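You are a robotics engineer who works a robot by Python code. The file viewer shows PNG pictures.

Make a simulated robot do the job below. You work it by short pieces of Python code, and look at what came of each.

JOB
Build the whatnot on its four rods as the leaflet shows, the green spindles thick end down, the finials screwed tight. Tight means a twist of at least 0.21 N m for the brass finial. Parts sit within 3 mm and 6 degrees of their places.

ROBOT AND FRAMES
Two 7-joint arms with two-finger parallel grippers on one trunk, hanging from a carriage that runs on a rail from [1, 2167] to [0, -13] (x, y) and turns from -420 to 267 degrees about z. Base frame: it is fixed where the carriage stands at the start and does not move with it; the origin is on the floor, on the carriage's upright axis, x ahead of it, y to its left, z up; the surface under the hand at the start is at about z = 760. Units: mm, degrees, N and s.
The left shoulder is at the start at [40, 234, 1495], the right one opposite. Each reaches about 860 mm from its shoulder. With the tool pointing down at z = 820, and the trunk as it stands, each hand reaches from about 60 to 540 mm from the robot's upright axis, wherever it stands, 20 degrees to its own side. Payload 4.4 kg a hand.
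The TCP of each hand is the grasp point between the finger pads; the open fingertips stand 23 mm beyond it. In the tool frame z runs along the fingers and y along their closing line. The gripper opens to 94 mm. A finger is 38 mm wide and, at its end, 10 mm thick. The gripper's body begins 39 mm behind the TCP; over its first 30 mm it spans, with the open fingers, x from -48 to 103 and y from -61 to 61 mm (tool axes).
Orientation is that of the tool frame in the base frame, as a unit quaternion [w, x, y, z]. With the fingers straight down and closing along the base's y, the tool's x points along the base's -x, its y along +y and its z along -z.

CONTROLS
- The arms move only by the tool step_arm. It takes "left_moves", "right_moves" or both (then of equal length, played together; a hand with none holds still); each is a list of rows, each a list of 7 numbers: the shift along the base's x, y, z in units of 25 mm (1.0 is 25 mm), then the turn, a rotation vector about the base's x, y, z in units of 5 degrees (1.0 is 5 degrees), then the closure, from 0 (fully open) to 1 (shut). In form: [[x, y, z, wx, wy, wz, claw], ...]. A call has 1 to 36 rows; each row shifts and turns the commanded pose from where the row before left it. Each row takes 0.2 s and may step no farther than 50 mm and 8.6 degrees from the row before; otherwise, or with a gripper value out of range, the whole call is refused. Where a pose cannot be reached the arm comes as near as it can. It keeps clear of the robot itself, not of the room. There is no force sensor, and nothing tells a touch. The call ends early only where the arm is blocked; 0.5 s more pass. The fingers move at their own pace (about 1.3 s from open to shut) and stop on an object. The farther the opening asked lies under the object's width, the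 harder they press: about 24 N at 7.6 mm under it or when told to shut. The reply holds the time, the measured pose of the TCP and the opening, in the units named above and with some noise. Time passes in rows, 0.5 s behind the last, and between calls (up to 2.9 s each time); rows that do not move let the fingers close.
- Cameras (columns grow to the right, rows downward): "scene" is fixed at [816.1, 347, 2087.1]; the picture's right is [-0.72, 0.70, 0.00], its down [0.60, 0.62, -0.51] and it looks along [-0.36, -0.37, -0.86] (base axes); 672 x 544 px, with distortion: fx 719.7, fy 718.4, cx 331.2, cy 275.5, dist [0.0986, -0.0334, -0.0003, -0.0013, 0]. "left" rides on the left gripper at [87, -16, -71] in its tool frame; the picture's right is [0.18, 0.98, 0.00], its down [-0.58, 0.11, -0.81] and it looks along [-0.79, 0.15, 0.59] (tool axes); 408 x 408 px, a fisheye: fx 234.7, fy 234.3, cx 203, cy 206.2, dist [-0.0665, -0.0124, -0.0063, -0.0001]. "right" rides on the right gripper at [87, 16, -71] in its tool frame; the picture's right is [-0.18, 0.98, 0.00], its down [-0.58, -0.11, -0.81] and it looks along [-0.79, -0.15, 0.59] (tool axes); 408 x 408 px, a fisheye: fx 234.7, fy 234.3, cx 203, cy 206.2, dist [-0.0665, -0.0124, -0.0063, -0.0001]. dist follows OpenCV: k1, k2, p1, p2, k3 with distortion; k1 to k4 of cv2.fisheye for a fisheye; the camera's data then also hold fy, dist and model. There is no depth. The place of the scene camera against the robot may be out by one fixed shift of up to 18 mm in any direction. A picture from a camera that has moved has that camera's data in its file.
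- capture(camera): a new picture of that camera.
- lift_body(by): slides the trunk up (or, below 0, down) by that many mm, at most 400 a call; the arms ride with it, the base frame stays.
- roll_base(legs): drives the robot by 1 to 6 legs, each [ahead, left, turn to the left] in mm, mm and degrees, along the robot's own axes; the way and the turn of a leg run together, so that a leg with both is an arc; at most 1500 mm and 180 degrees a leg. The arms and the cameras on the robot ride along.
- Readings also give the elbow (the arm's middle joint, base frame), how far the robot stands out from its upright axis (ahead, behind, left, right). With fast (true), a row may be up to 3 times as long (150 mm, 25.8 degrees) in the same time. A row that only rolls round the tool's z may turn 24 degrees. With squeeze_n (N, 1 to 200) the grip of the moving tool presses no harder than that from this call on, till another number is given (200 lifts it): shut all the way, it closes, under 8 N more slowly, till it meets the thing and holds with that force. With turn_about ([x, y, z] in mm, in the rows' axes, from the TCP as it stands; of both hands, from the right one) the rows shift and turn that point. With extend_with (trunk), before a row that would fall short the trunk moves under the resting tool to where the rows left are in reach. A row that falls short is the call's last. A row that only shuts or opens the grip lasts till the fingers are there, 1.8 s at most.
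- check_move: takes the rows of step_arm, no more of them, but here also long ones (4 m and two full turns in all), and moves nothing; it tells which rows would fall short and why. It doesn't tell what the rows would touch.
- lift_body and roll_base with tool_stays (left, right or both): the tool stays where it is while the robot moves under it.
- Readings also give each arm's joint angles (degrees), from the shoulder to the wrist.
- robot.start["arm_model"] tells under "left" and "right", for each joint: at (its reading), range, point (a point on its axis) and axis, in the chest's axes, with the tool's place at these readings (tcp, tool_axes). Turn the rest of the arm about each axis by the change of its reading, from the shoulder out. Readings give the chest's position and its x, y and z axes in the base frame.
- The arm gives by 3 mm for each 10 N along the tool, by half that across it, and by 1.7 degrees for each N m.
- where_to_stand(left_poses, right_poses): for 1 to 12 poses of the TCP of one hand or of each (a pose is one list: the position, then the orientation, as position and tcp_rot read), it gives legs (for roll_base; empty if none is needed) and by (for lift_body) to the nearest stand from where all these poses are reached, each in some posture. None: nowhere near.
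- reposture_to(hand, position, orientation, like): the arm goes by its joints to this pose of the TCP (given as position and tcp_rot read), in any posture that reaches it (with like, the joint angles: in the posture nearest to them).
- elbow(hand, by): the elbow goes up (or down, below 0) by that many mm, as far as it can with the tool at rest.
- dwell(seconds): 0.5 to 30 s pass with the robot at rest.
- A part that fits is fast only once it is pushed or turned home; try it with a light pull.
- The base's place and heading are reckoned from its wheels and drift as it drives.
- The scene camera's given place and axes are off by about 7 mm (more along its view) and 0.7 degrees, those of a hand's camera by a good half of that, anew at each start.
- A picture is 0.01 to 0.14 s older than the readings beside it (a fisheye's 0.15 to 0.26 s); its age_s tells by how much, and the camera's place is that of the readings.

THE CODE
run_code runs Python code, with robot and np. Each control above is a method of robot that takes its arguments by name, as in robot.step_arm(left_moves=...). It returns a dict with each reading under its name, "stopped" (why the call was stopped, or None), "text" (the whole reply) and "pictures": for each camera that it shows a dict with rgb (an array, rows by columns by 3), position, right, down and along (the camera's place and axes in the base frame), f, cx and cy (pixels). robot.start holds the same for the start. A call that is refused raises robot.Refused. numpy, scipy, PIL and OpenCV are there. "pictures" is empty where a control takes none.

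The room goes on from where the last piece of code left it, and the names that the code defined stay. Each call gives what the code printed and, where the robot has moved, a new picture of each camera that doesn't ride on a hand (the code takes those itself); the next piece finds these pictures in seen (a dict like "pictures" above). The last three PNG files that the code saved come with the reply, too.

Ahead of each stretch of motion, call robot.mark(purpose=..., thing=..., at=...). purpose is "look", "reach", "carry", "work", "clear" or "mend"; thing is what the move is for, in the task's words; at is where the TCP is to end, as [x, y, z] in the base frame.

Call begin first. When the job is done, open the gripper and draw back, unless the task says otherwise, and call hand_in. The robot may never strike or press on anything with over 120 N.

Request:
begin()

```text
The code runs in /workdir/runs/start0.
time_s: 0.0
left_position: [443.4, -66.2, 1077.8]
left_tcp_rot: [0.0, 0.0, 1.0, 0.0]
left_gripper_width: 94.0
left_joint angles: [27.3, -6.2, -46.4, 83.6, 16.1, -106.6, 49.4]
left_elbow: [226.9, 171.8, 1176.1]
right_position: [319.4, -373.3, 1085.2]
right_tcp_rot: [0.0, -0.001, 1.0, 0.0]
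right_gripper_width: 94.3
right_joint angles: [4.0, 67.5, -36.5, 121.8, 53.3, -77.5, 44.0]
right_elbow: [73.3, -572.8, 1337.3]
trunk travel left (down, up): [-632.0, 138.0]
robot x, y, heading: [1.4, -0.1, 0.1]
stands out: [498.0, 94.0, 298.0, 655.0]
chest position: [0.2, -0.1, 1494.5]
chest axes: [[1.0, 0.0, 0.0], [0.0, 1.0, 0.0], [0.0, 0.0, 1.0]]
at 0 s; pictures: scene
```

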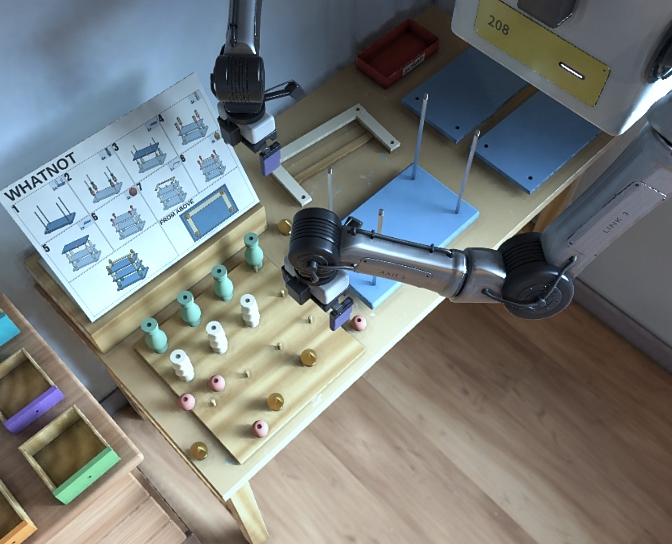

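```python
from PIL import Image
import cv2, json
print(robot.start.keys())
print(robot.start['text'])
print(robot.start['arm_model'])
P={}
for c in ['scene','left','right']:
    r=robot.capture(camera=c)
    p=r['pictures'][c]; P[c]=p
    print(c,{k:v for k,v in p.items() if k!='rgb'})
    im=Image.fromarray(p['rgb']); im=im.resize((im.width*2,im.height*2),Image.LANCZOS); im.save(f'{c}0.png')
```

```text
dict_keys(['stopped', 'text', 'time_s', 'left_position', 'left_tcp_rot', 'left_gripper_width', 'left_joint angles', 'left_elbow', 'right_position', 'right_tcp_rot', 'right_gripper_width', 'right_joint angles', 'right_elbow', 'trunk travel left (down, up)', 'robot x, y, heading', 'stands out', 'chest position', 'chest axes', 'pictures', 'arm_model'])
time_s: 0.0
left_position: [443.4, -66.2, 1077.8]
left_tcp_rot: [0.0, 0.0, 1.0, 0.0]
left_gripper_width: 94.0
left_joint angles: [27.3, -6.2, -46.4, 83.6, 16.1, -106.6, 49.4]
left_elbow: [226.9, 171.8, 1176.1]
right_position: [319.4, -373.3, 1085.2]
right_tcp_rot: [0.0, -0.001, 1.0, 0.0]
right_gripper_width: 94.3
right_joint angles: [4.0, 67.5, -36.5, 121.8, 53.3, -77.5, 44.0]
right_elbow: [73.3, -572.8, 1337.3]
trunk travel left (down, up): [-632.0, 138.0]
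robot x, y, heading: [1.4, -0.1, 0.1]
stands out: [498.0, 94.0, 298.0, 655.0]
chest position: [0.2, -0.1, 1494.5]
chest axes: [[1.0, 0.0, 0.0], [0.0, 1.0, 0.0], [0.0, 0.0, 1.0]]
{'left': {'at': [27.26, -6.19, -46.41, 83.64, 16.09, -106.56, 49.38], 'range': [[-66.0, 170.0], [-23.0, 147.0], [-147.0, 147.0], [2.0, 144.0], [-164.0, 164.0], [-115.0, 115.0], [-172.0, 172.0]], 'point': [[40.0, 161.4, 0.0], [40.0, 234.3, 0.0], [91.2, 222.2, -99.3], [228.6, 171.4, -318.9], [305.7, 94.8, -318.0], [443.9, -66.3, -254.9], [443.9, -66.3, -309.9]], 'axis': [[0.0, -1.0, 0.0], [0.8889, 0.0, 0.458], [-0.4554, 0.1079, 0.8837], [-0.6779, -0.6855, -0.2656], [-0.624, 0.7276, -0.2849], [-0.7591, -0.651, 0.0], [0.0, -0.0001, 1.0]], 'slides': [False, False, False, False, False, False, False], 'tcp': [443.9, -66.2, -416.9], 'tool_axes': [[-1.0, 0.0, 0.0], [0.0, 1.0, 0.0001], [0.0, 0.0001, -1.0]]}, 'right': {'at': [4.0, 67.52, -36.48, 121.75, 53.26, -77.46, 44.05], 'range': [[-66.0, 170.0], [-23.0, 147.0], [-147.0, 147.0], [2.0, 144.0], [-164.0, 164.0], [-115.0, 115.0], [-172.0, 172.0]], 'point': [[40.0, -161.4, 0.0], [40.0, -234.4, 0.0], [43.0, -338.2, -42.8], [76.3, -573.3, -158.2], [163.8, -523.3, -199.1], [318.9, -372.9, -247.3], [318.9, -373.0, -302.3]], 'axis': [[0.0, -1.0, 0.0], [-0.9976, 0.0, -0.0698], [0.0267, -0.924, -0.3814], [0.5412, -0.3075, 0.7827], [0.7006, 0.6795, -0.2175], [0.6963, -0.7177, 0.0008], [0.0002, -0.0009, -1.0]], 'slides': [False, False, False, False, False, False, False], 'tcp': [318.9, -373.1, -409.3], 'tool_axes': [[-1.0, -0.0015, -0.0002], [-0.0015, 1.0, -0.0009], [0.0002, -0.0009, -1.0]]}}
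scene {'position': array([ 816.1,  347. , 2087.1]), 'right': array([-0.7175,  0.6966,  0.    ]), 'down': array([ 0.5988,  0.6168, -0.5109]), 'along': array([-0.3559, -0.3666, -0.8596]), 'f': 719.7, 'cx': 331.2, 'cy': 275.5, 'fy': 718.4, 'dist': array([ 0.0986, -0.0334, -0.0003, -0.0013,  0.    ]), 'model': 'radial', 'age_s': 0.083}
left {'position': array([ 356.6,  -82.9, 1149.4]), 'right': array([-1.847e-01,  9.828e-01,  8.000e-04]), 'down': array([0.5812, 0.1087, 0.8064]), 'along': array([ 0.7925,  0.1494, -0.5913]), 'f': 234.7, 'cx': 203.0, 'cy': 206.2, 'fy': 234.3, 'dist': array([-0.0665, -0.0124, -0.0063, -0.0001]), 'model': 'fisheye', 'age_s': 0.187}
right {'position': array([ 232.8, -356. , 1158.3]), 'right': array([ 0.1826,  0.9832, -0.0018]), 'down': array([ 0.5812, -0.1064,  0.8067]), 'along': array([ 0.793 , -0.1484, -0.5909]), 'f': 234.7, 'cx': 203.0, 'cy': 206.2, 'fy': 234.3, 'dist': array([-0.0665, -0.0124, -0.0063, -0.0001]), 'model': 'fisheye', 'age_s': 0.226}
at 0 s; pictures: scene0.png, left0.png, right0.png
```

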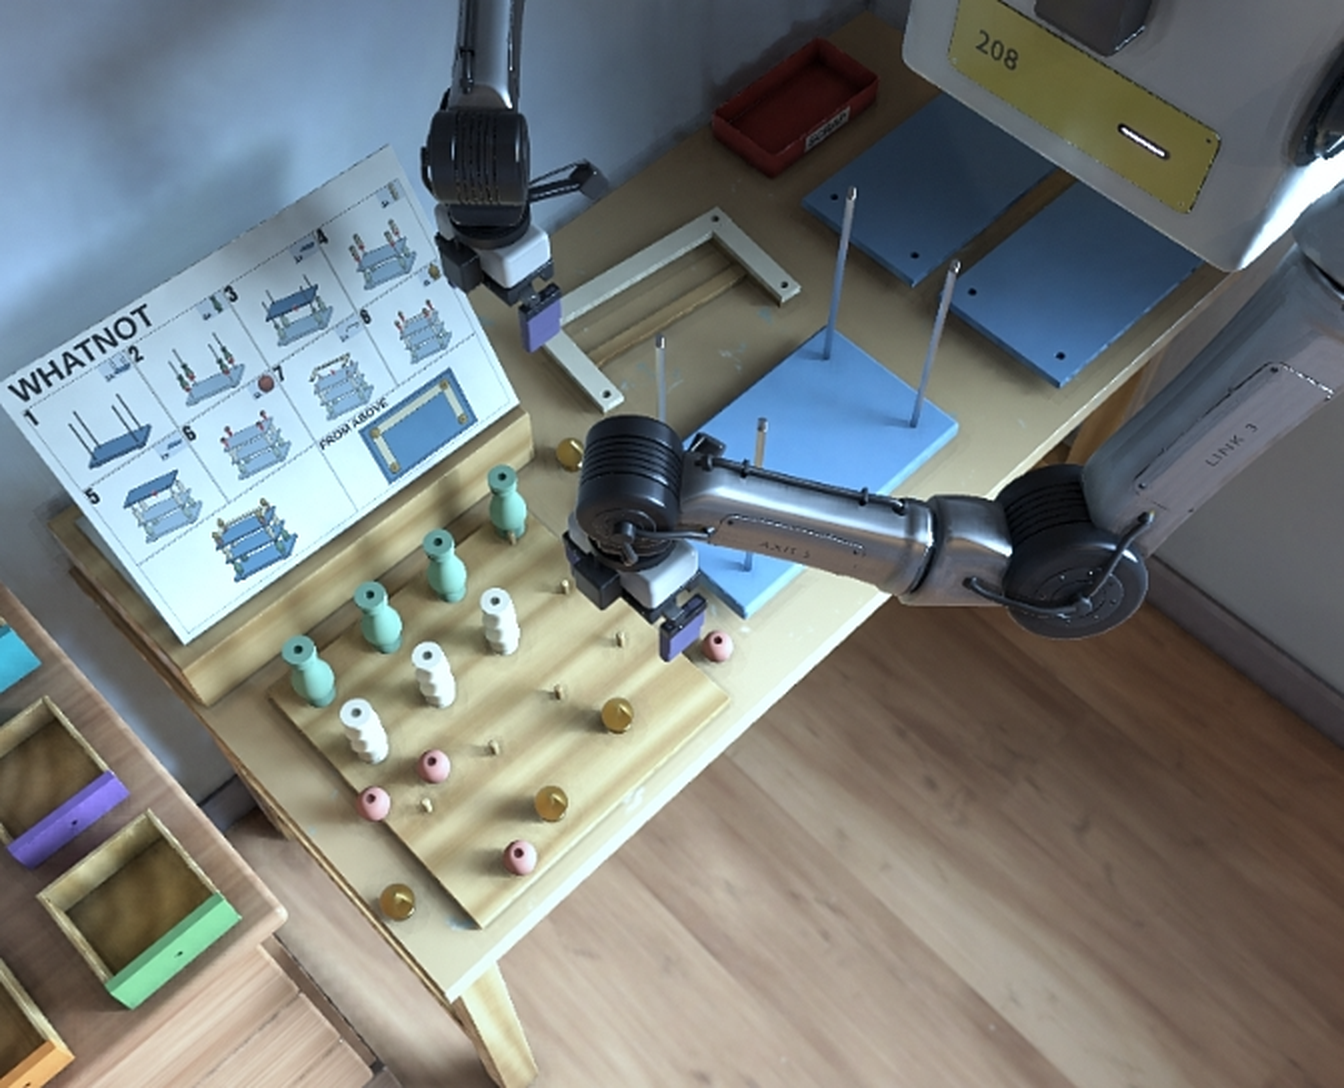

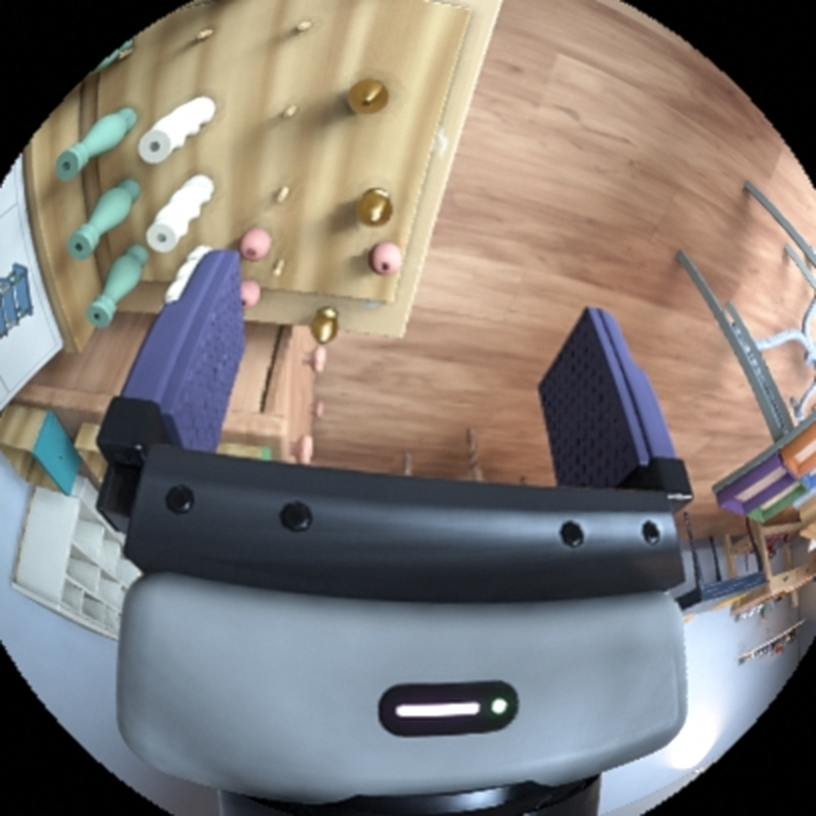

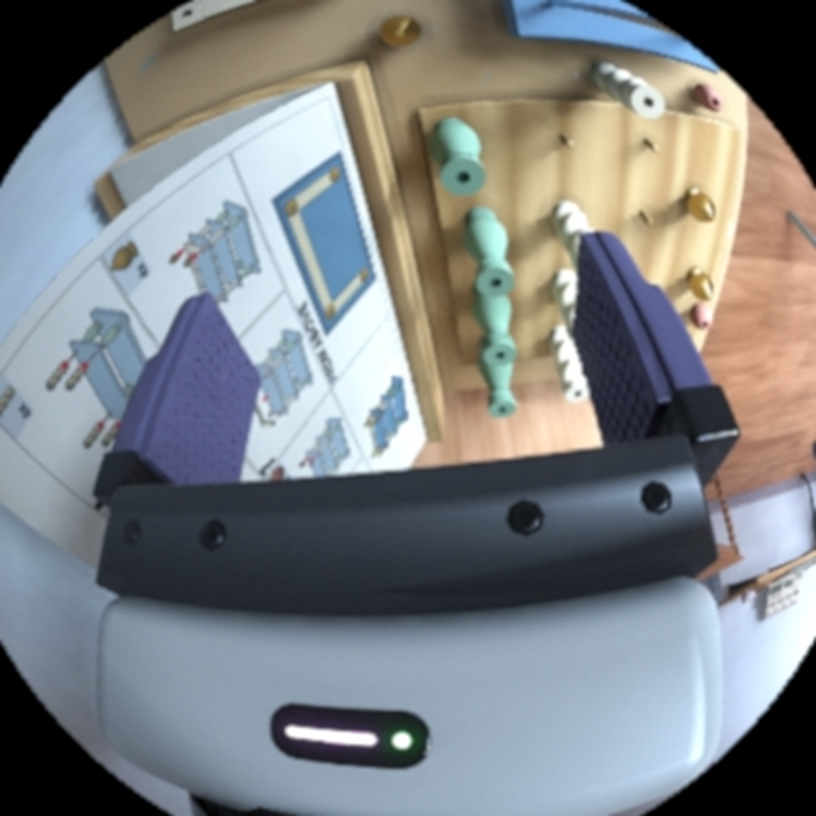

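```python
def avg(c,n=8):
    a=[];
    for i in range(n):
        p=robot.capture(camera=c)['pictures'][c]; a.append(p['rgb'].astype(np.float32))
    p=dict(p); p['rgb']=np.mean(a,0)
    return p
S0=avg('scene',12)
R0=avg('right',8); L0=avg('left',8)
src=np.float32([[0,370*0+372],[388,145],[520,405],[186,643]])/2
src=np.float32([[-12,385],[388,145],[520,405],[186,643]])/2-0.25
dst=np.float32([[0,0],[1500,0],[1500,1050],[0,1050]])
H=cv2.getPerspectiveTransform(src,dst)
o=cv2.warpPerspective(S0['rgb'],H,(1500,1050),flags=cv2.INTER_LANCZOS4)
Image.fromarray(np.clip(o,0,255).astype(np.uint8)).save('leaf.png')
def crop(p,x0,y0,x1,y1,s,name,gamma=1):
    a=np.asarray(p['rgb'] if isinstance(p,dict) else p).astype(np.float32)[y0:y1,x0:x1]
    a=cv2.resize(a,None,fx=s,fy=s,interpolation=cv2.INTER_CUBIC)
    a=255*(np.clip(a,0,255)/255)**gamma
    Image.fromarray(a.astype(np.uint8)).save(name)
crop(R0,0,30,240,260,5,'r.png')
```

```text
at 0 s; pictures: leaf.png, r.png
```

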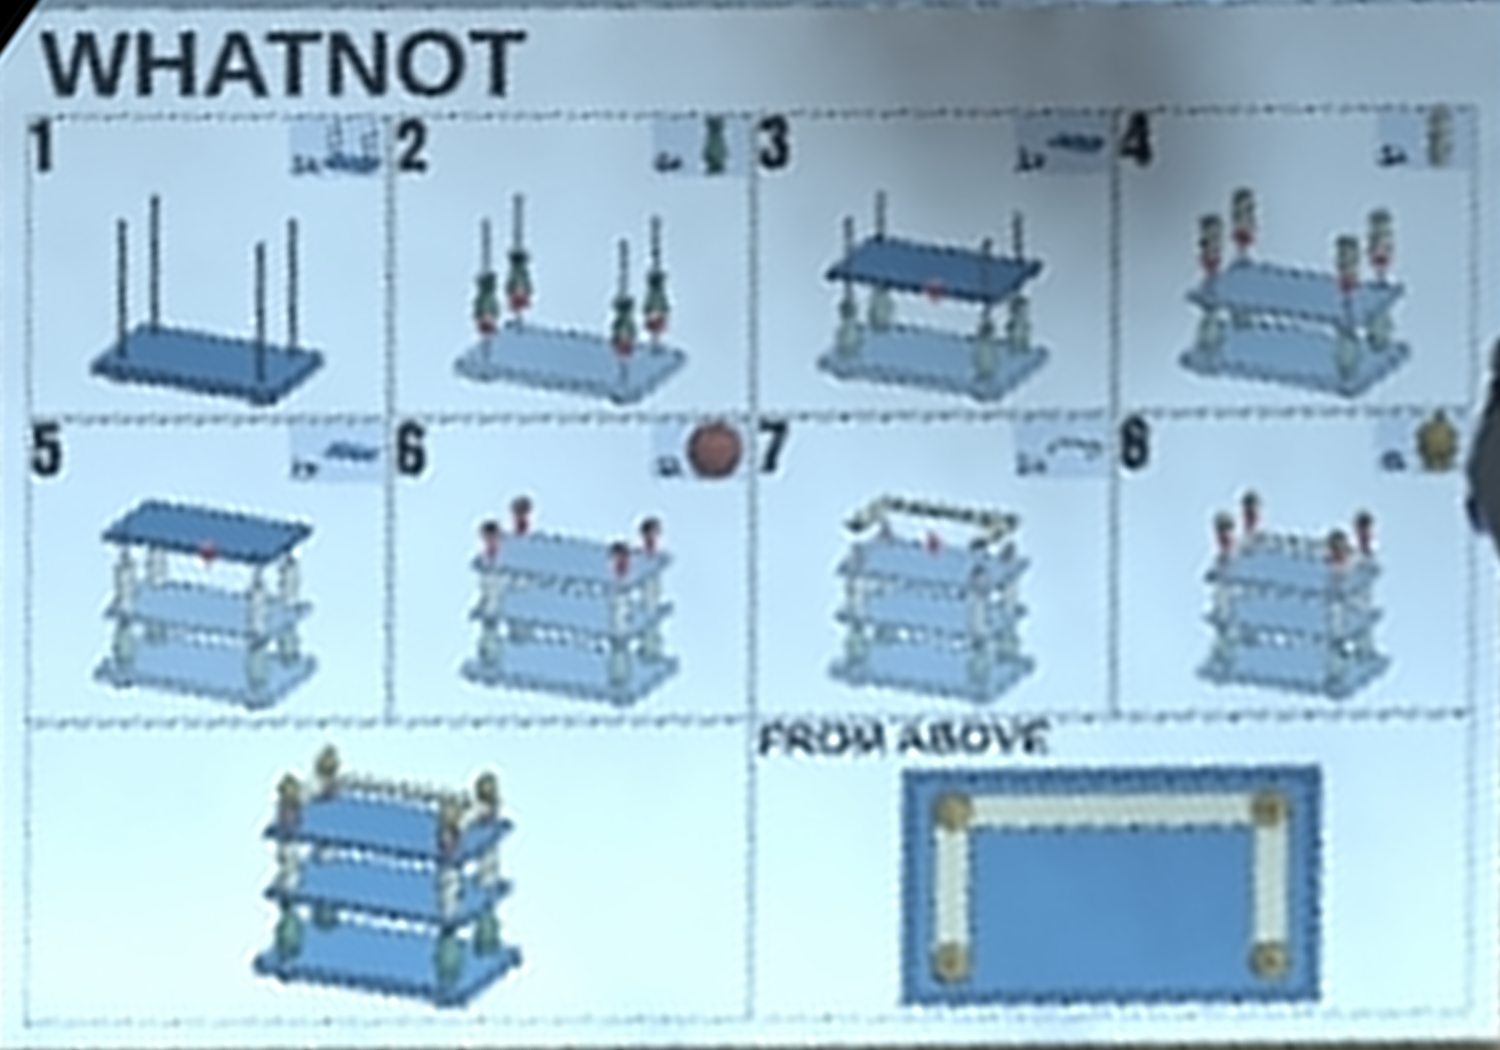

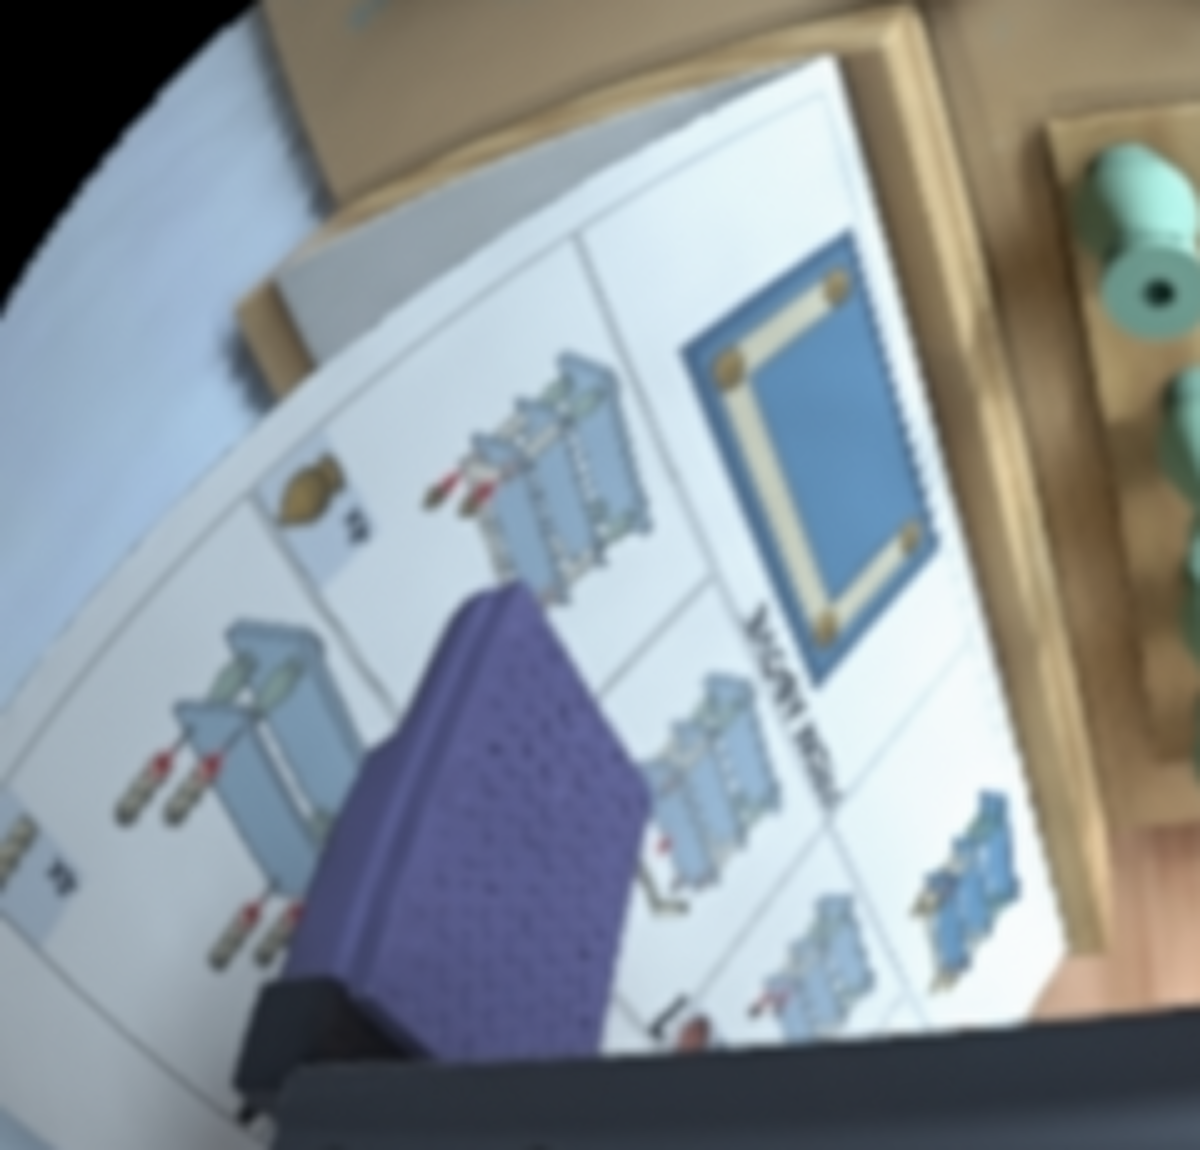

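```python
from scipy.spatial.transform import Rotation as Rot
def Kd(p): return np.array([[p['f'],0,p['cx']],[0,p['fy'],p['cy']],[0,0,1.]]),np.array(p['dist'],float)
def Rm(p): return np.array([p['right'],p['down'],p['along']],float)
def ray(p,uv):
    K,d=Kd(p); u=np.array(uv,float).reshape(-1,1,2)
    n=(cv2.fisheye.undistortPoints(u,K,d) if p['model']=='fisheye' else cv2.undistortPoints(u,K,d)).reshape(-1,2)
    v=np.c_[n,np.ones(len(n))]@Rm(p); v/=np.linalg.norm(v,axis=1)[:,None]
    return v if np.ndim(uv)>1 else v[0]
def onz(p,uv,z):
    v=np.atleast_2d(ray(p,uv)); t=(z-p['position'][2])/v[:,2]; o=p['position']+v*t[:,None]
    return o if np.ndim(uv)>1 else o[0]
def proj(p,X):
    X=np.array(X,float); one=X.ndim==1; c=(np.atleast_2d(X)-p['position'])@Rm(p).T
    K,d=Kd(p)
    if p['model']=='fisheye':
        r=np.hypot(c[:,0],c[:,1]); th=np.arctan2(r,c[:,2]); td=th*(1+d[0]*th**2+d[1]*th**4+d[2]*th**6+d[3]*th**8)
        s=td/np.maximum(r,1e-9); o=np.c_[K[0,0]*c[:,0]*s+K[0,2],K[1,1]*c[:,1]*s+K[1,2]]
    else:
        o=cv2.projectPoints(c,np.zeros(3),np.zeros(3),K,d)[0].reshape(-1,2)
    return o[0] if one else o
def tri(obs):
    A=np.zeros((3,3));b=np.zeros(3);vs=[]
    for p,uv in obs:
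        v=ray(p,uv);M=np.eye(3)-np.outer(v,v);A+=M;b+=M@p['position'];vs.append(M)
    X=np.linalg.solve(A,b)
    return X,[round(float(np.linalg.norm(M@(X-p['position']))),1) for M,(p,uv) in zip(vs,obs)]
def ortho(p,z,x0,x1,y0,y1,s=2):
    # top view, picture right = -x, picture down = +y  (as seen by robot facing -y)
    xs=np.arange(x1,x0,-1/s); ys=np.arange(y0,y1,1/s)
    X,Y=np.meshgrid(xs,ys); uv=proj(p,np.c_[X.ravel(),Y.ravel(),np.full(X.size,z)]).reshape(*X.shape,2).astype(np.float32)
    return cv2.remap(np.asarray(p['rgb'],np.float32),uv[...,0],uv[...,1],cv2.INTER_CUBIC)
def grid(o,x0,x1,y0,y1,s,step=50):
    o=np.ascontiguousarray(np.clip(o,0,255).astype(np.uint8))
    for x in range(int(np.ceil(x0/step))*step,int(x1),step):
        c=int((x1-x)*s); cv2.line(o,(c,0),(c,12),(255,255,0),1); cv2.putText(o,str(x),(c-12,24),0,0.4,(255,255,0),1)
        for y in range(int(np.ceil(y0/step))*step,int(y1),step):
            cv2.drawMarker(o,(c,int((y-y0)*s)),(255,0,0),0,5,1)
    for y in range(int(np.ceil(y0/step))*step,int(y1),step):
        r=int((y-y0)*s); cv2.putText(o,str(y),(0,r+4),0,0.4,(255,255,0),1)
    return o
b=(-600,750,-800,50)
Image.fromarray(grid(ortho(S0,760,*b,1.2),*b,1.2)).save('top.png')
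crop(S0,120,190,400,480,5,'s1.png')
crop(S0,250,0,630,320,4,'s2.png',0.7)
```

```text
at 0 s; pictures: top.png, s1.png, s2.png
```

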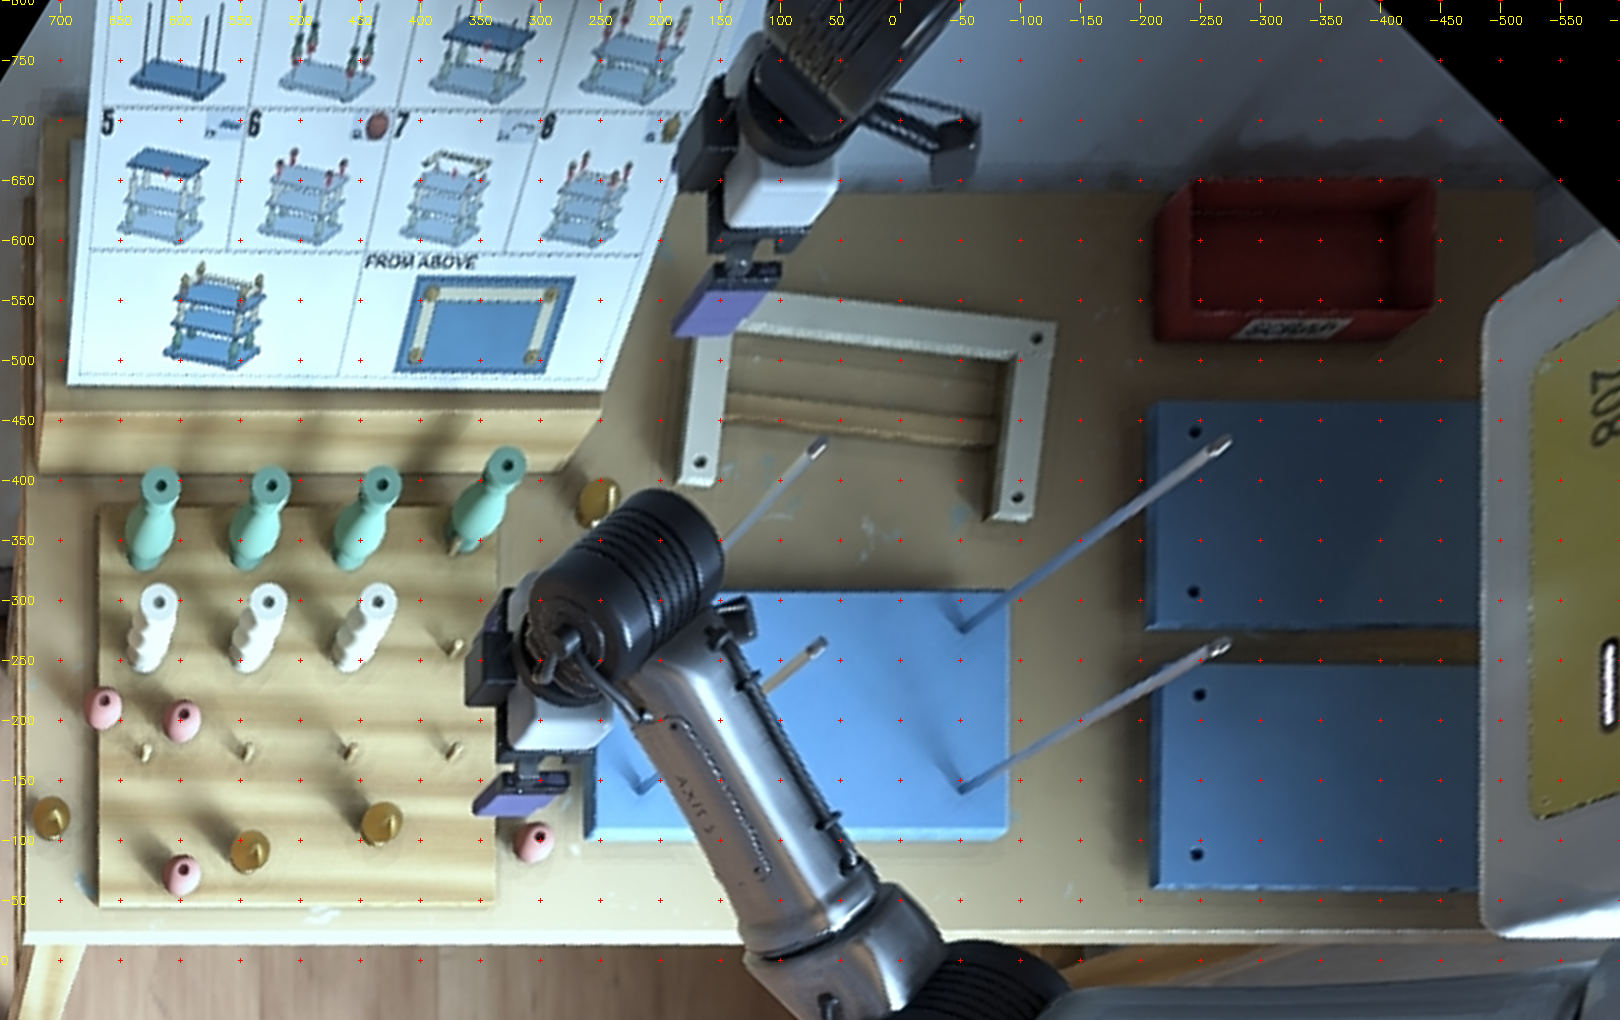

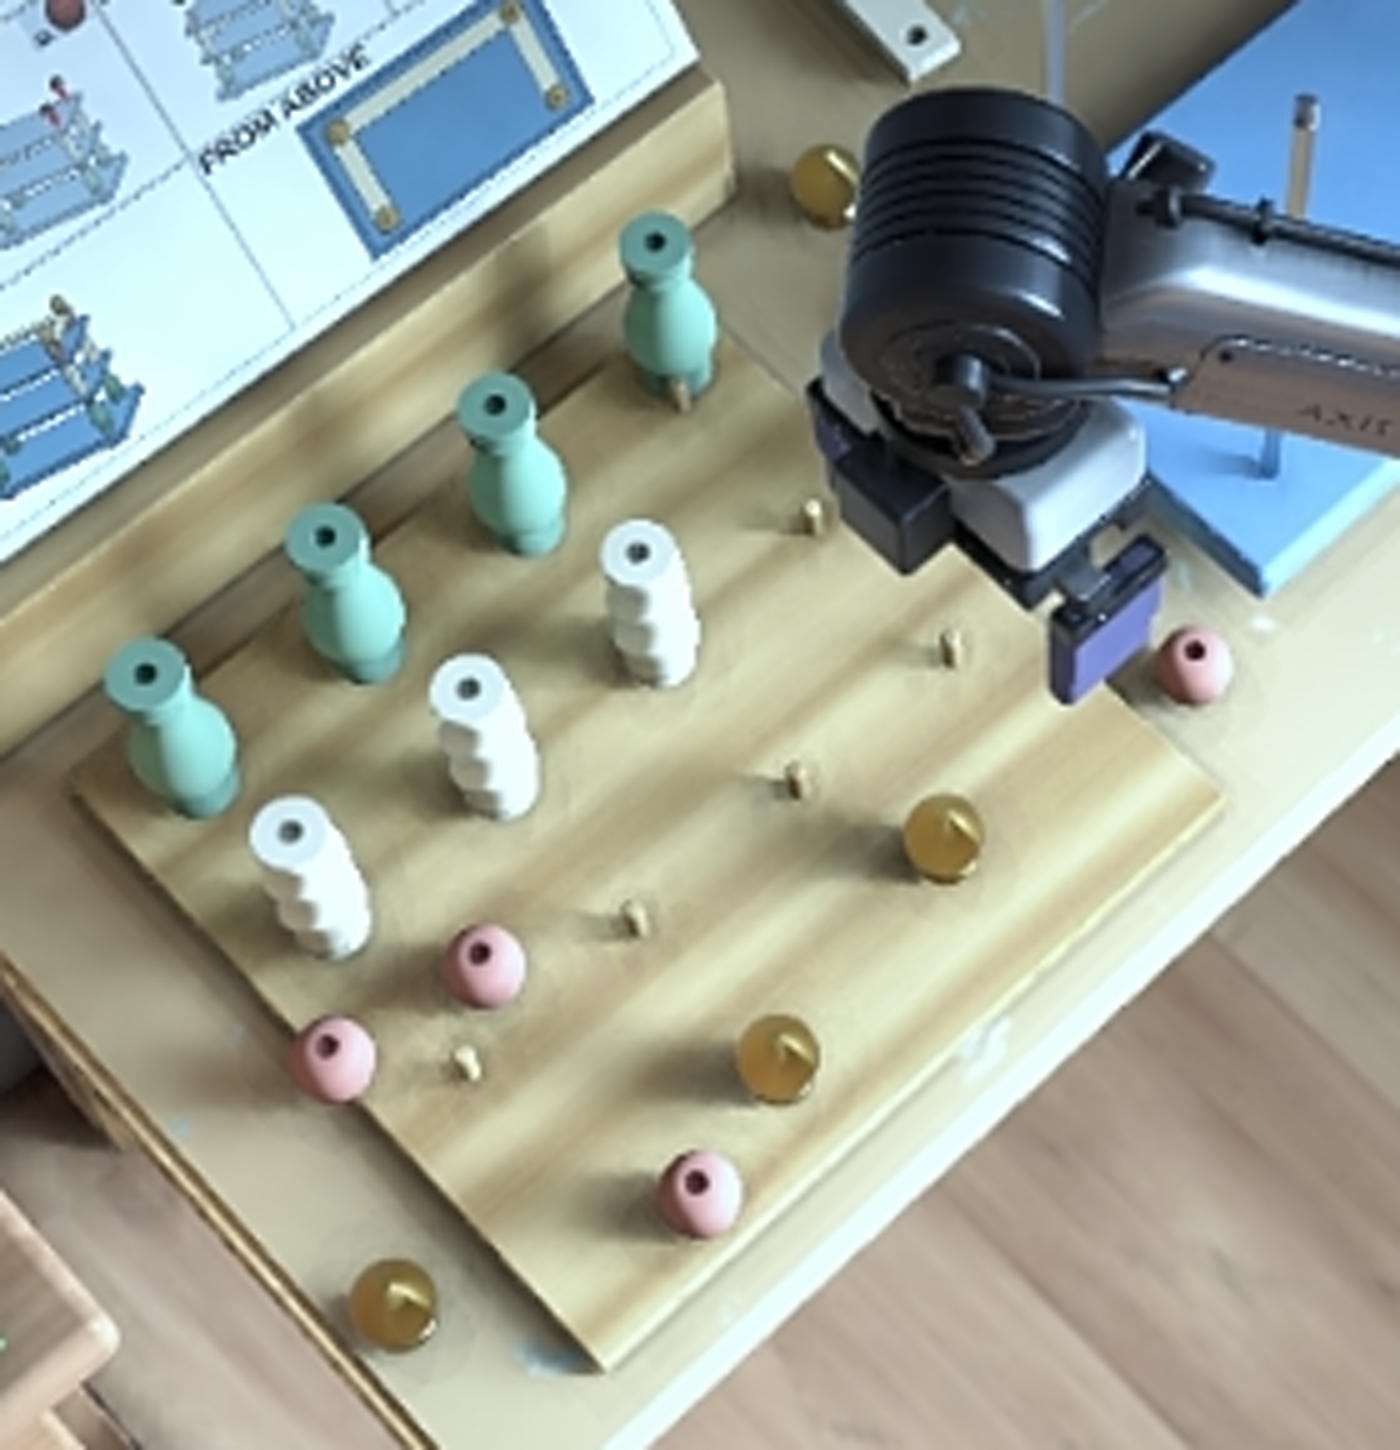

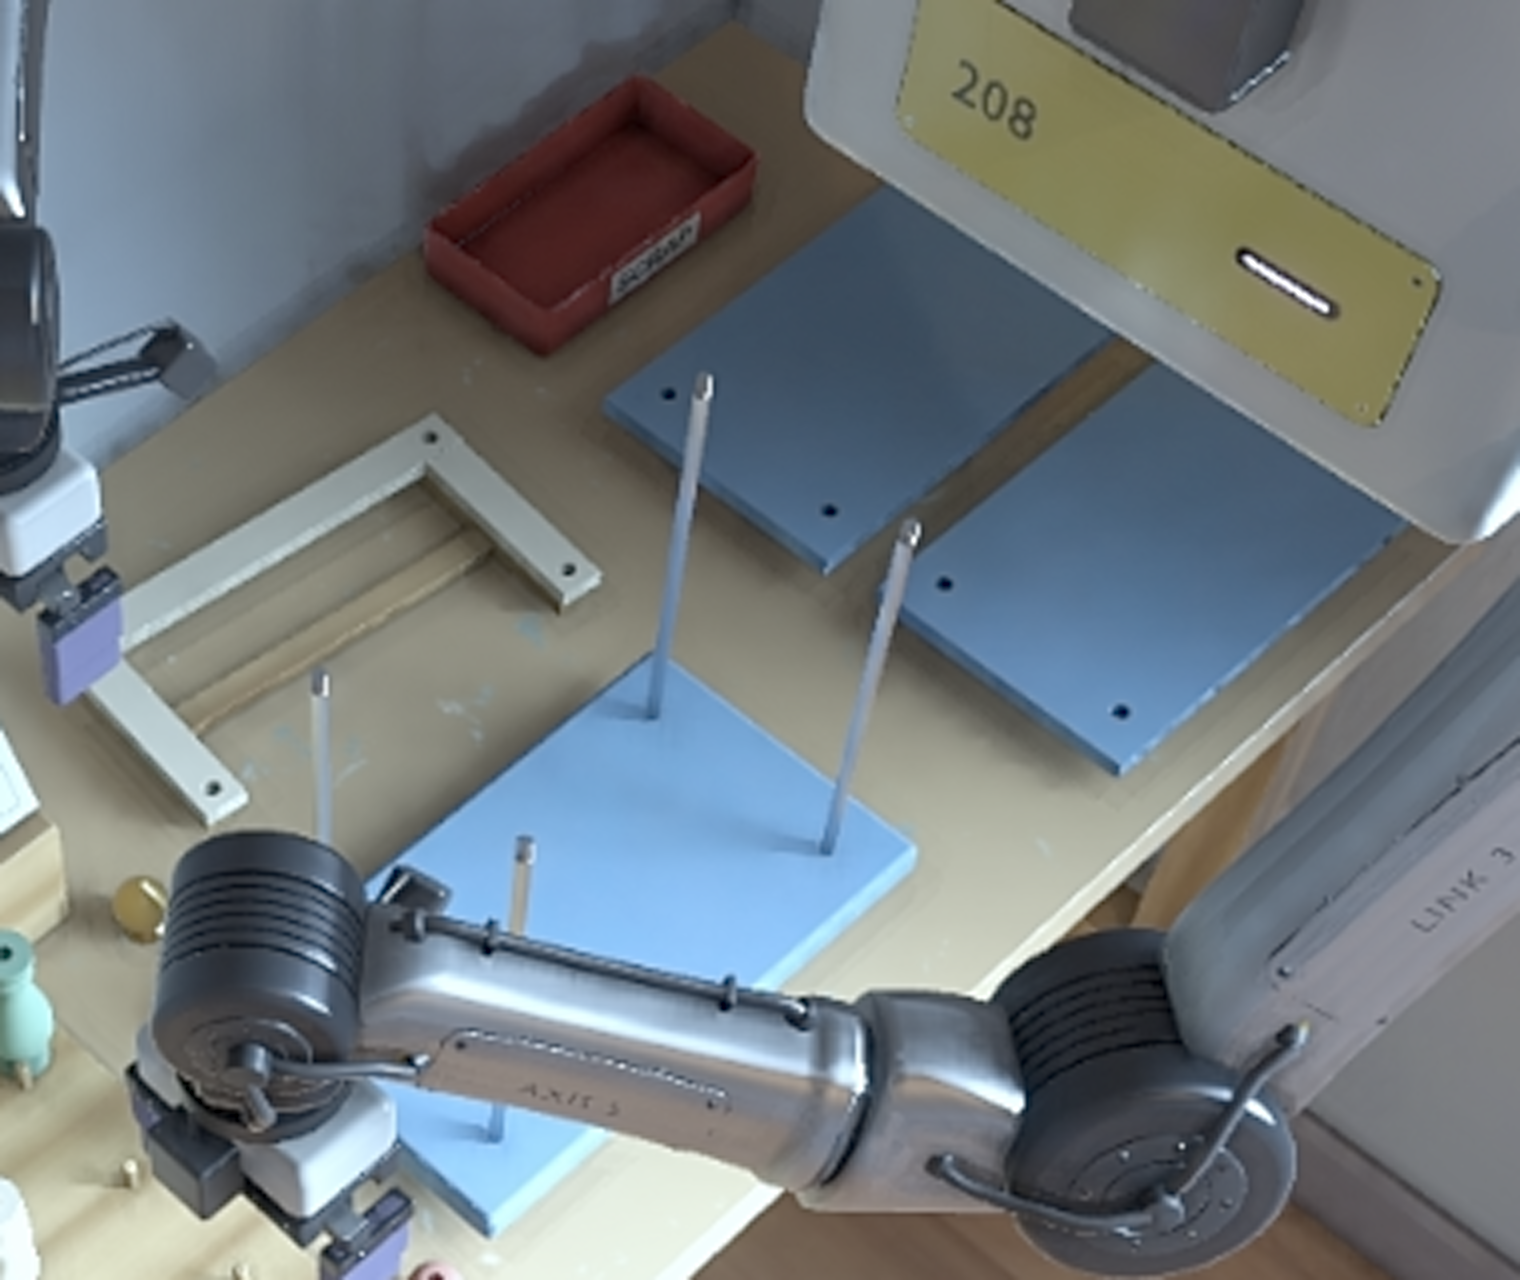

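```python
np.set_printoptions(precision=1,suppress=True,linewidth=160)
for uv in [(575,275),(672,335),(580,298),(672,362)]:
    print(uv,onz(S0,uv,0),onz(S0,uv,80))
def zoom(p,x0,y0,x1,y1,s,gamma=1,step=10,pts=None):
    a=np.asarray(p['rgb']).astype(np.float32)[y0:y1,x0:x1]
    a=cv2.resize(a,None,fx=s,fy=s,interpolation=cv2.INTER_CUBIC)
    a=np.ascontiguousarray((255*(np.clip(a,0,255)/255)**gamma).astype(np.uint8))
    for x in range(-(-x0//step)*step,x1,step):
        c=int((x-x0+.5)*s); cv2.line(a,(c,0),(c,8),(255,255,0),1); cv2.putText(a,str(x),(c-12,20),0,0.38,(255,255,0),1)
    for y in range(-(-y0//step)*step,y1,step):
        r=int((y-y0+.5)*s); cv2.line(a,(0,r),(8,r),(255,255,0),1); cv2.putText(a,str(y),(10,r+4),0,0.38,(255,255,0),1)
    if pts is not None:
        for q in np.atleast_2d(pts):
            cv2.circle(a,(int(((q[0]-x0+.5)*s-.5)*16),int(((q[1]-y0+.5)*s-.5)*16)),20,(255,0,0),-1,cv2.LINE_AA,4)
    return a
def save(a,n): Image.fromarray(np.clip(a,0,255).astype(np.uint8)).save(n)
save(zoom(R0,170,0,390,220,6),'r.png')
save(zoom(L0,10,0,230,190,6),'l.png')
save(zoom(S0,400,0,672,400,3,0.6,20),'s.png')
```

```text
(575, 275) [-634.2   23.4    0. ] [-578.6   35.8   80. ]
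(672, 335) [-668.   364.3    0. ] [-611.1  363.6   80. ]
(580, 298) [-573.6   87.2    0. ] [-520.4   97.1   80. ]
(672, 362) [-587.2  415.1    0. ] [-533.5  412.4   80. ]
at 0 s; pictures: r.png, l.png, s.png
```

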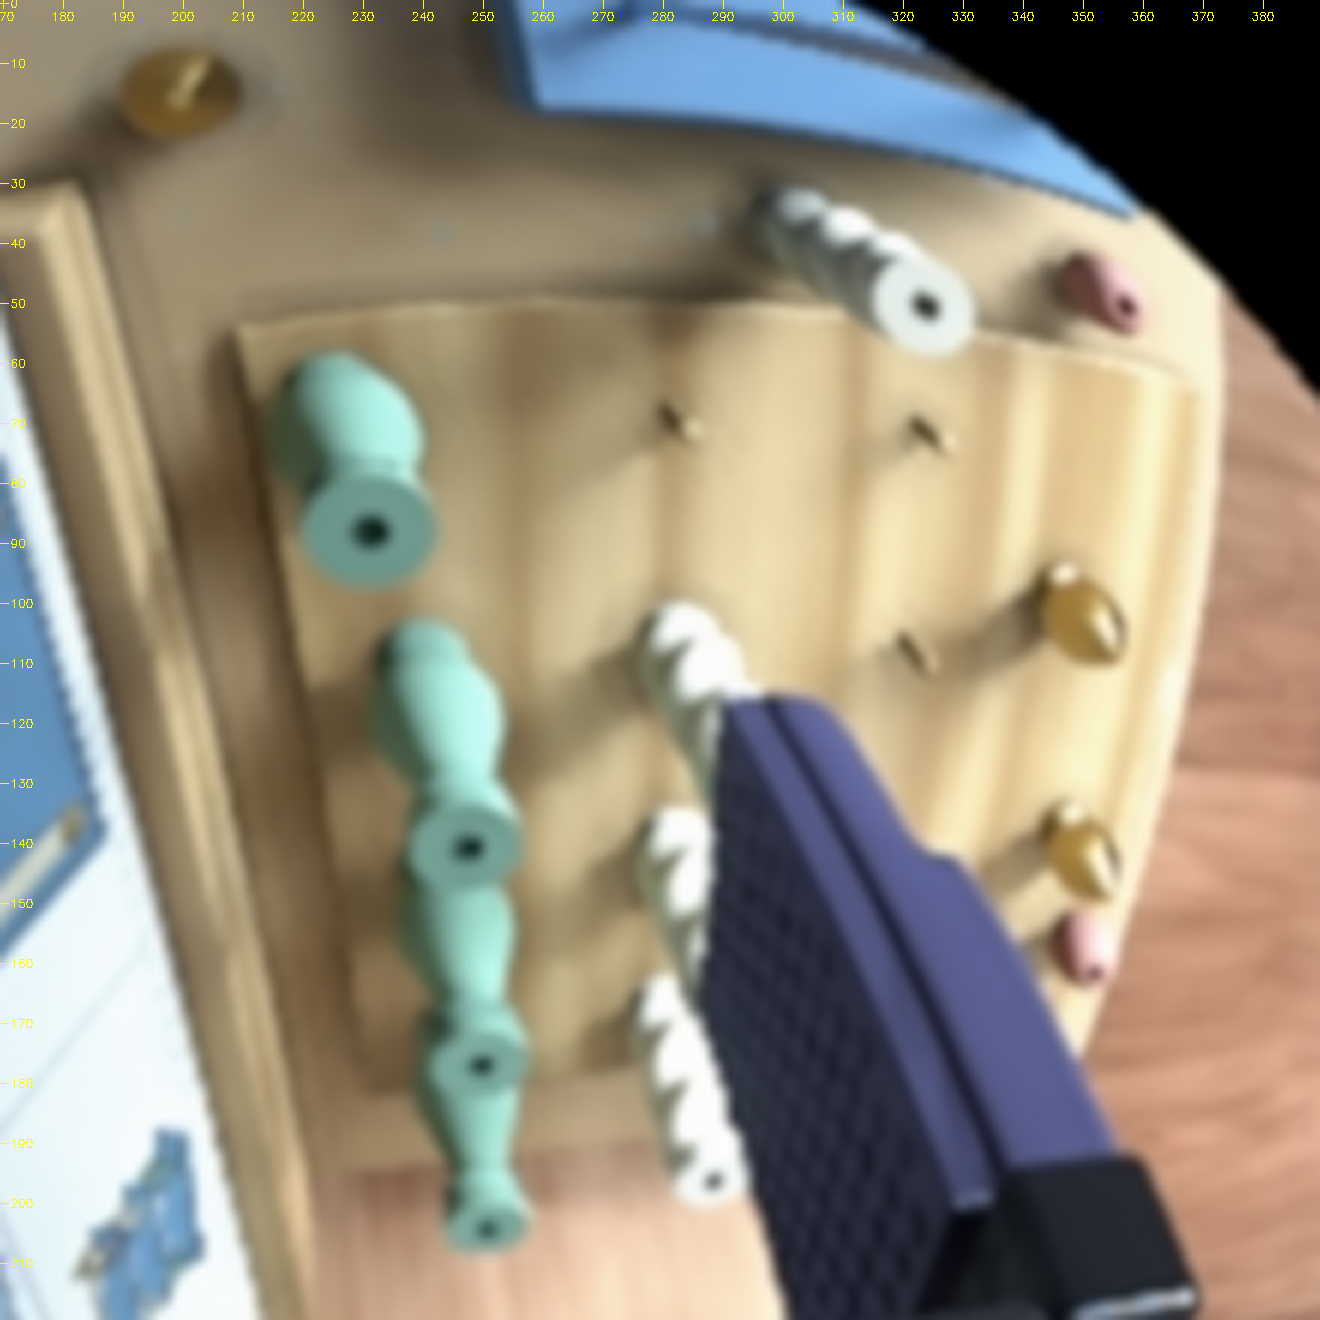

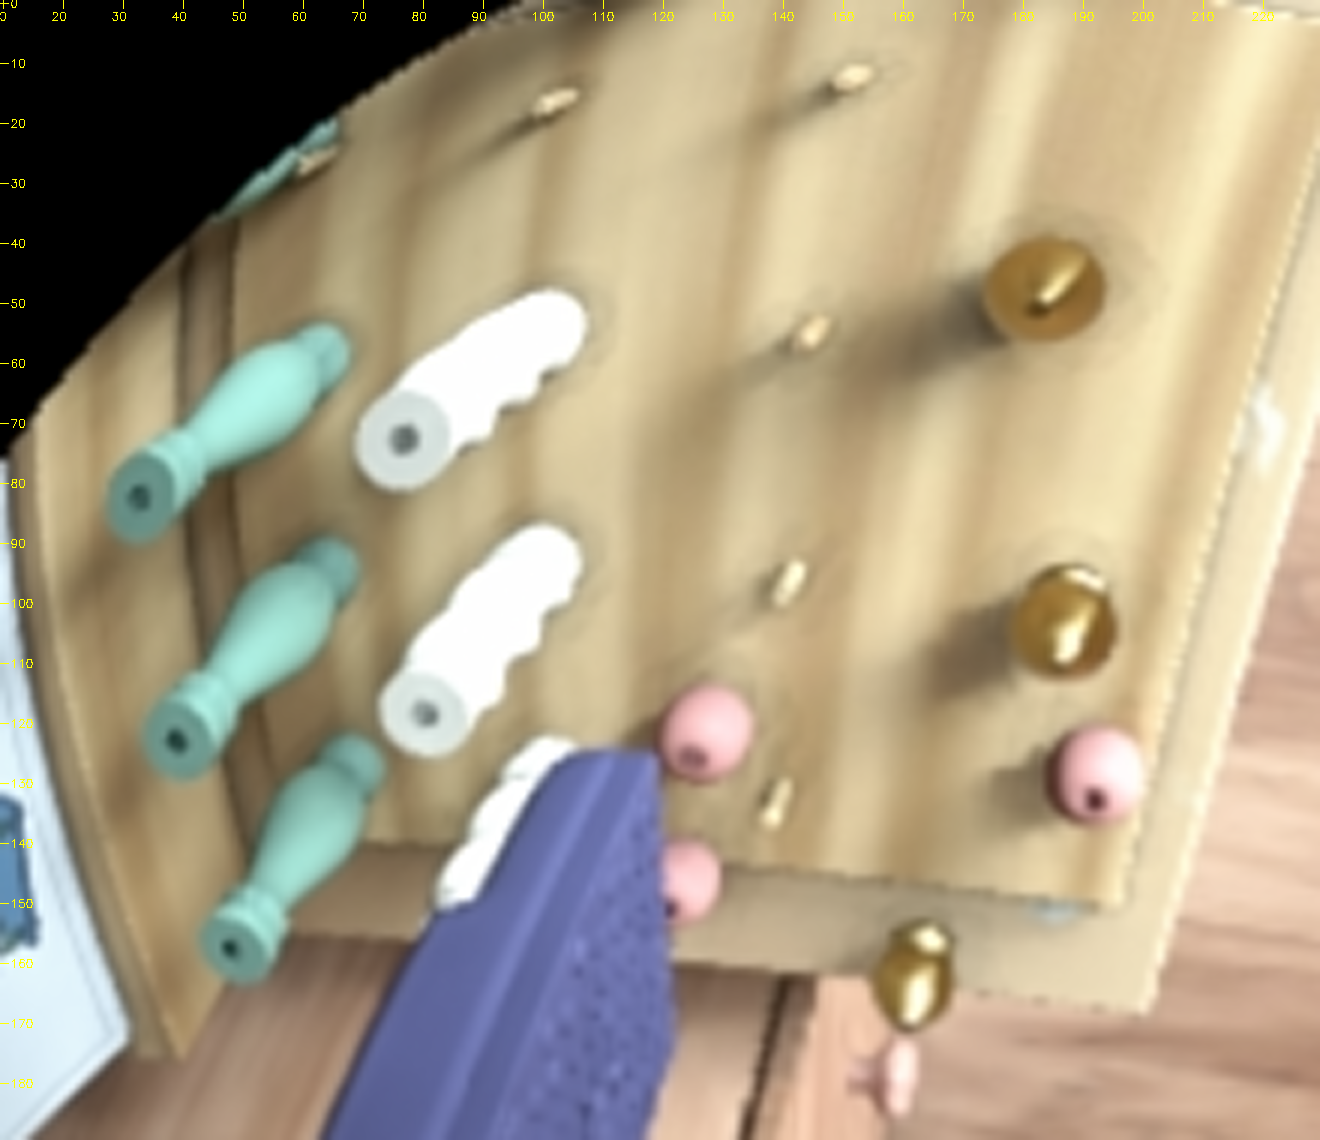

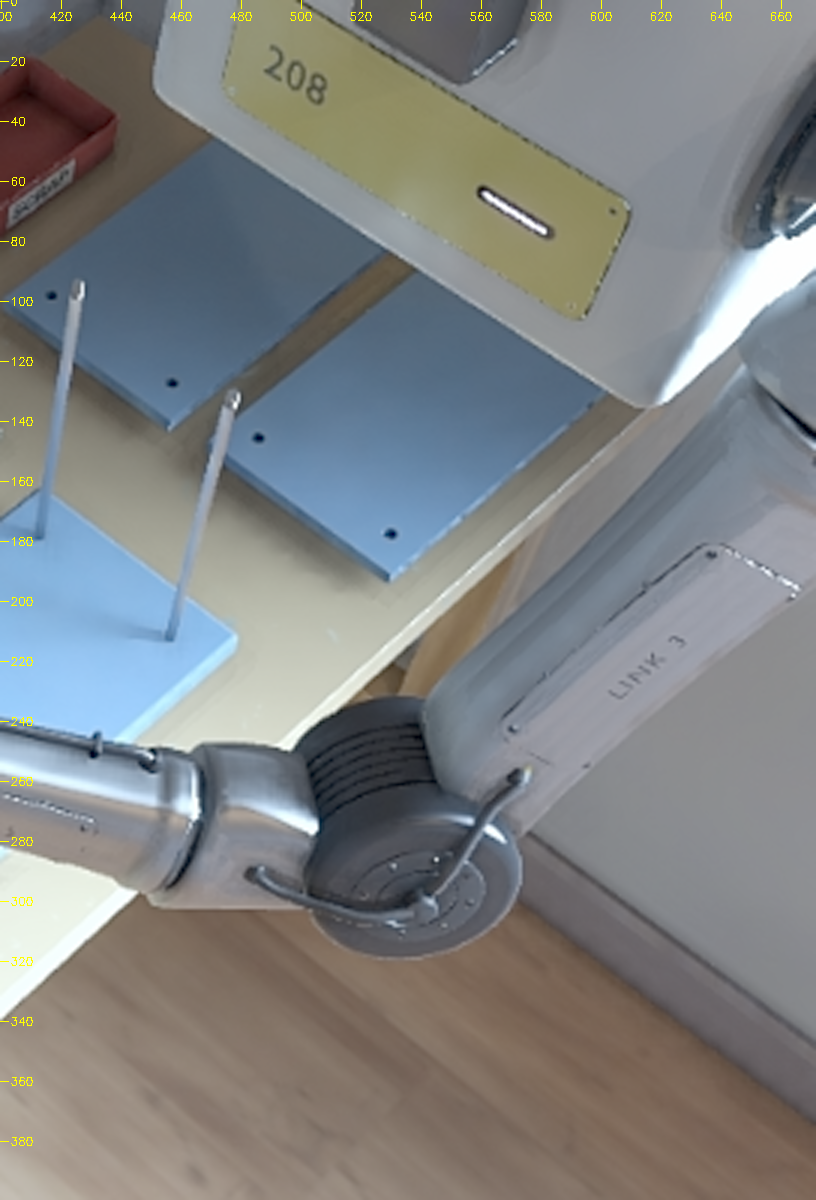

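```python
def s1(u,v): return (120+u/5-0.4,190+v/5-0.4)
def s2(u,v): return (250+u/4-0.375,v/4-0.375)
ob={
'g1':[(S0,s1(655,242)),(R0,(231.3,88))],
'g2':[(S0,s1(495,404)),(R0,(247.8,140.8)),(L0,(32.8,82.3))],
'g3':[(S0,s1(324,537)),(R0,(249.8,177)),(L0,(38.9,122.8))],
'g4':[(S0,s1(146,673)),(R0,(250.7,204.2)),(L0,(48.1,157.4))],
'w2':[(S0,s1(638,552)),(L0,(76.9,72.6))],
'w3':[(S0,s1(469,688)),(L0,(80.4,118.4))],
'w4':[(S0,s1(291,831)),(R0,(288.3,196.3))],
'b1':[(S0,s1(1195,650)),(R0,(357.2,50.3))],
'b2':[(S0,s1(481,953)),(L0,(124.8,125.5))],
'b3':[(S0,s1(696,1182)),(L0,(191.9,132.6)),(R0,(351.8,161.3))],
'b4':[(S0,s1(327,1046)),(L0,(120.7,150.7))],
'boardFL':[(S0,s1(605,1368)),(L0,(196,150.5))],
'boardBR':[(S0,s1(722,318)),(R0,(209,53.5))],
'boardFR':[(S0,s1(1224,795)),(R0,(369,64))],
'baseFL':[(S0,s2(492,1216)),(R0,(358.5,36))],
'f1':[(S0,s1(829,186)),(R0,(199.8,15))],
'f2':[(S0,s1(944,836)),(R0,(350.3,103)),(L0,(183.5,47.7))],
'f3':[(S0,s1(778,1057)),(R0,(350.5,143)),(L0,(186.8,103.7))],
'f4':[(S0,s1(394,1303)),(L0,(161.5,163.5))],
}
for k,v in ob.items(): print(k,*tri(v), tri(v[1:])[0] if len(v)>2 else '')
print('w1',onz(R0,(323.8,50.3),835),onz(R0,(302,35),750))
# rods
for top,bot in [((704,378),(653,716)),((910,524),(828,851)),((525,840),(495,1138))]:
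    B=onz(S0,s2(*bot),765); v=ray(S0,s2(*top)); t=((B-S0['position'])[:2]@v[:2])/(v[:2]@v[:2]); print(B,S0['position']+v*t)
print(onz(S0,s2(320,675),1020))
# leaflet
print('leaf',tri([(S0,(260,202.5)),(R0,(166,41))]))
```

```text
g1 [ 367.3 -345.6  872.4] [2.6, 2.6] 
g2 [ 464.8 -329.3  869.6] [5.2, 1.9, 4.2] [ 467.3 -328.   865.1]
g3 [ 549.3 -329.6  869.5] [4.3, 1.6, 3.3] [ 551.7 -328.4  866.1]
g4 [ 632.7 -330.   869.7] [3.8, 1.3, 2.8] [ 635.  -328.9  867. ]
w2 [ 465.8 -243.   864.5] [4.4, 4.4] 
w3 [ 549.3 -243.7  863.9] [3.9, 3.9] 
w4 [ 631.3 -246.7  861.2] [2.4, 2.4] 
b1 [310.1 -91.1 792.3] [2.7, 2.7] 
b2 [ 603.4 -183.5  803.9] [2.9, 2.9] 
b3 [602.9 -59.1 800.6] [3.7, 3.6, 3.9] [607.  -55.1 794.6]
b4 [ 667.8 -194.8  803. ] [3.1, 3.1] 
boardFL [668.7 -39.9 775.9] [1.2, 1.2] 
boardBR [ 336.4 -363.1  764.6] [4.3, 4.3] 
boardFR [340.3 -43.1 773.9] [3.4, 3.4] 
baseFL [269.8 -93.1 805.2] [1.6, 1.6] 
f1 [ 259.5 -367.7  781.7] [2.1, 2.1] 
f2 [441.5 -98.7 793.3] [3.9, 4.6, 4.9] [444.2 -94.6 785.3]
f3 [547.7 -76.4 794.5] [3.5, 3.2, 2.6] [549.5 -73.5 790.4]
f4 [ 709.2 -108.6  785.4] [1.6, 1.6] 
w1 [ 314.8 -190.3  835. ] [ 307.4 -192.5  750. ]
[ -49.2 -272.6  765. ] [ -48.5 -273.7 1032. ]
[ -48.7 -139.1  765. ] [ -48.  -140.3 1032. ]
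[ 219.4 -139.2  765. ] [ 219.4 -139.3 1033.3]
[ 212.2 -279.2 1020. ]
leaf (array([ 285.1, -415.8,  847.9]), [1.1, 1.1])
at 0 s; pictures: none, as the robot has not moved
```

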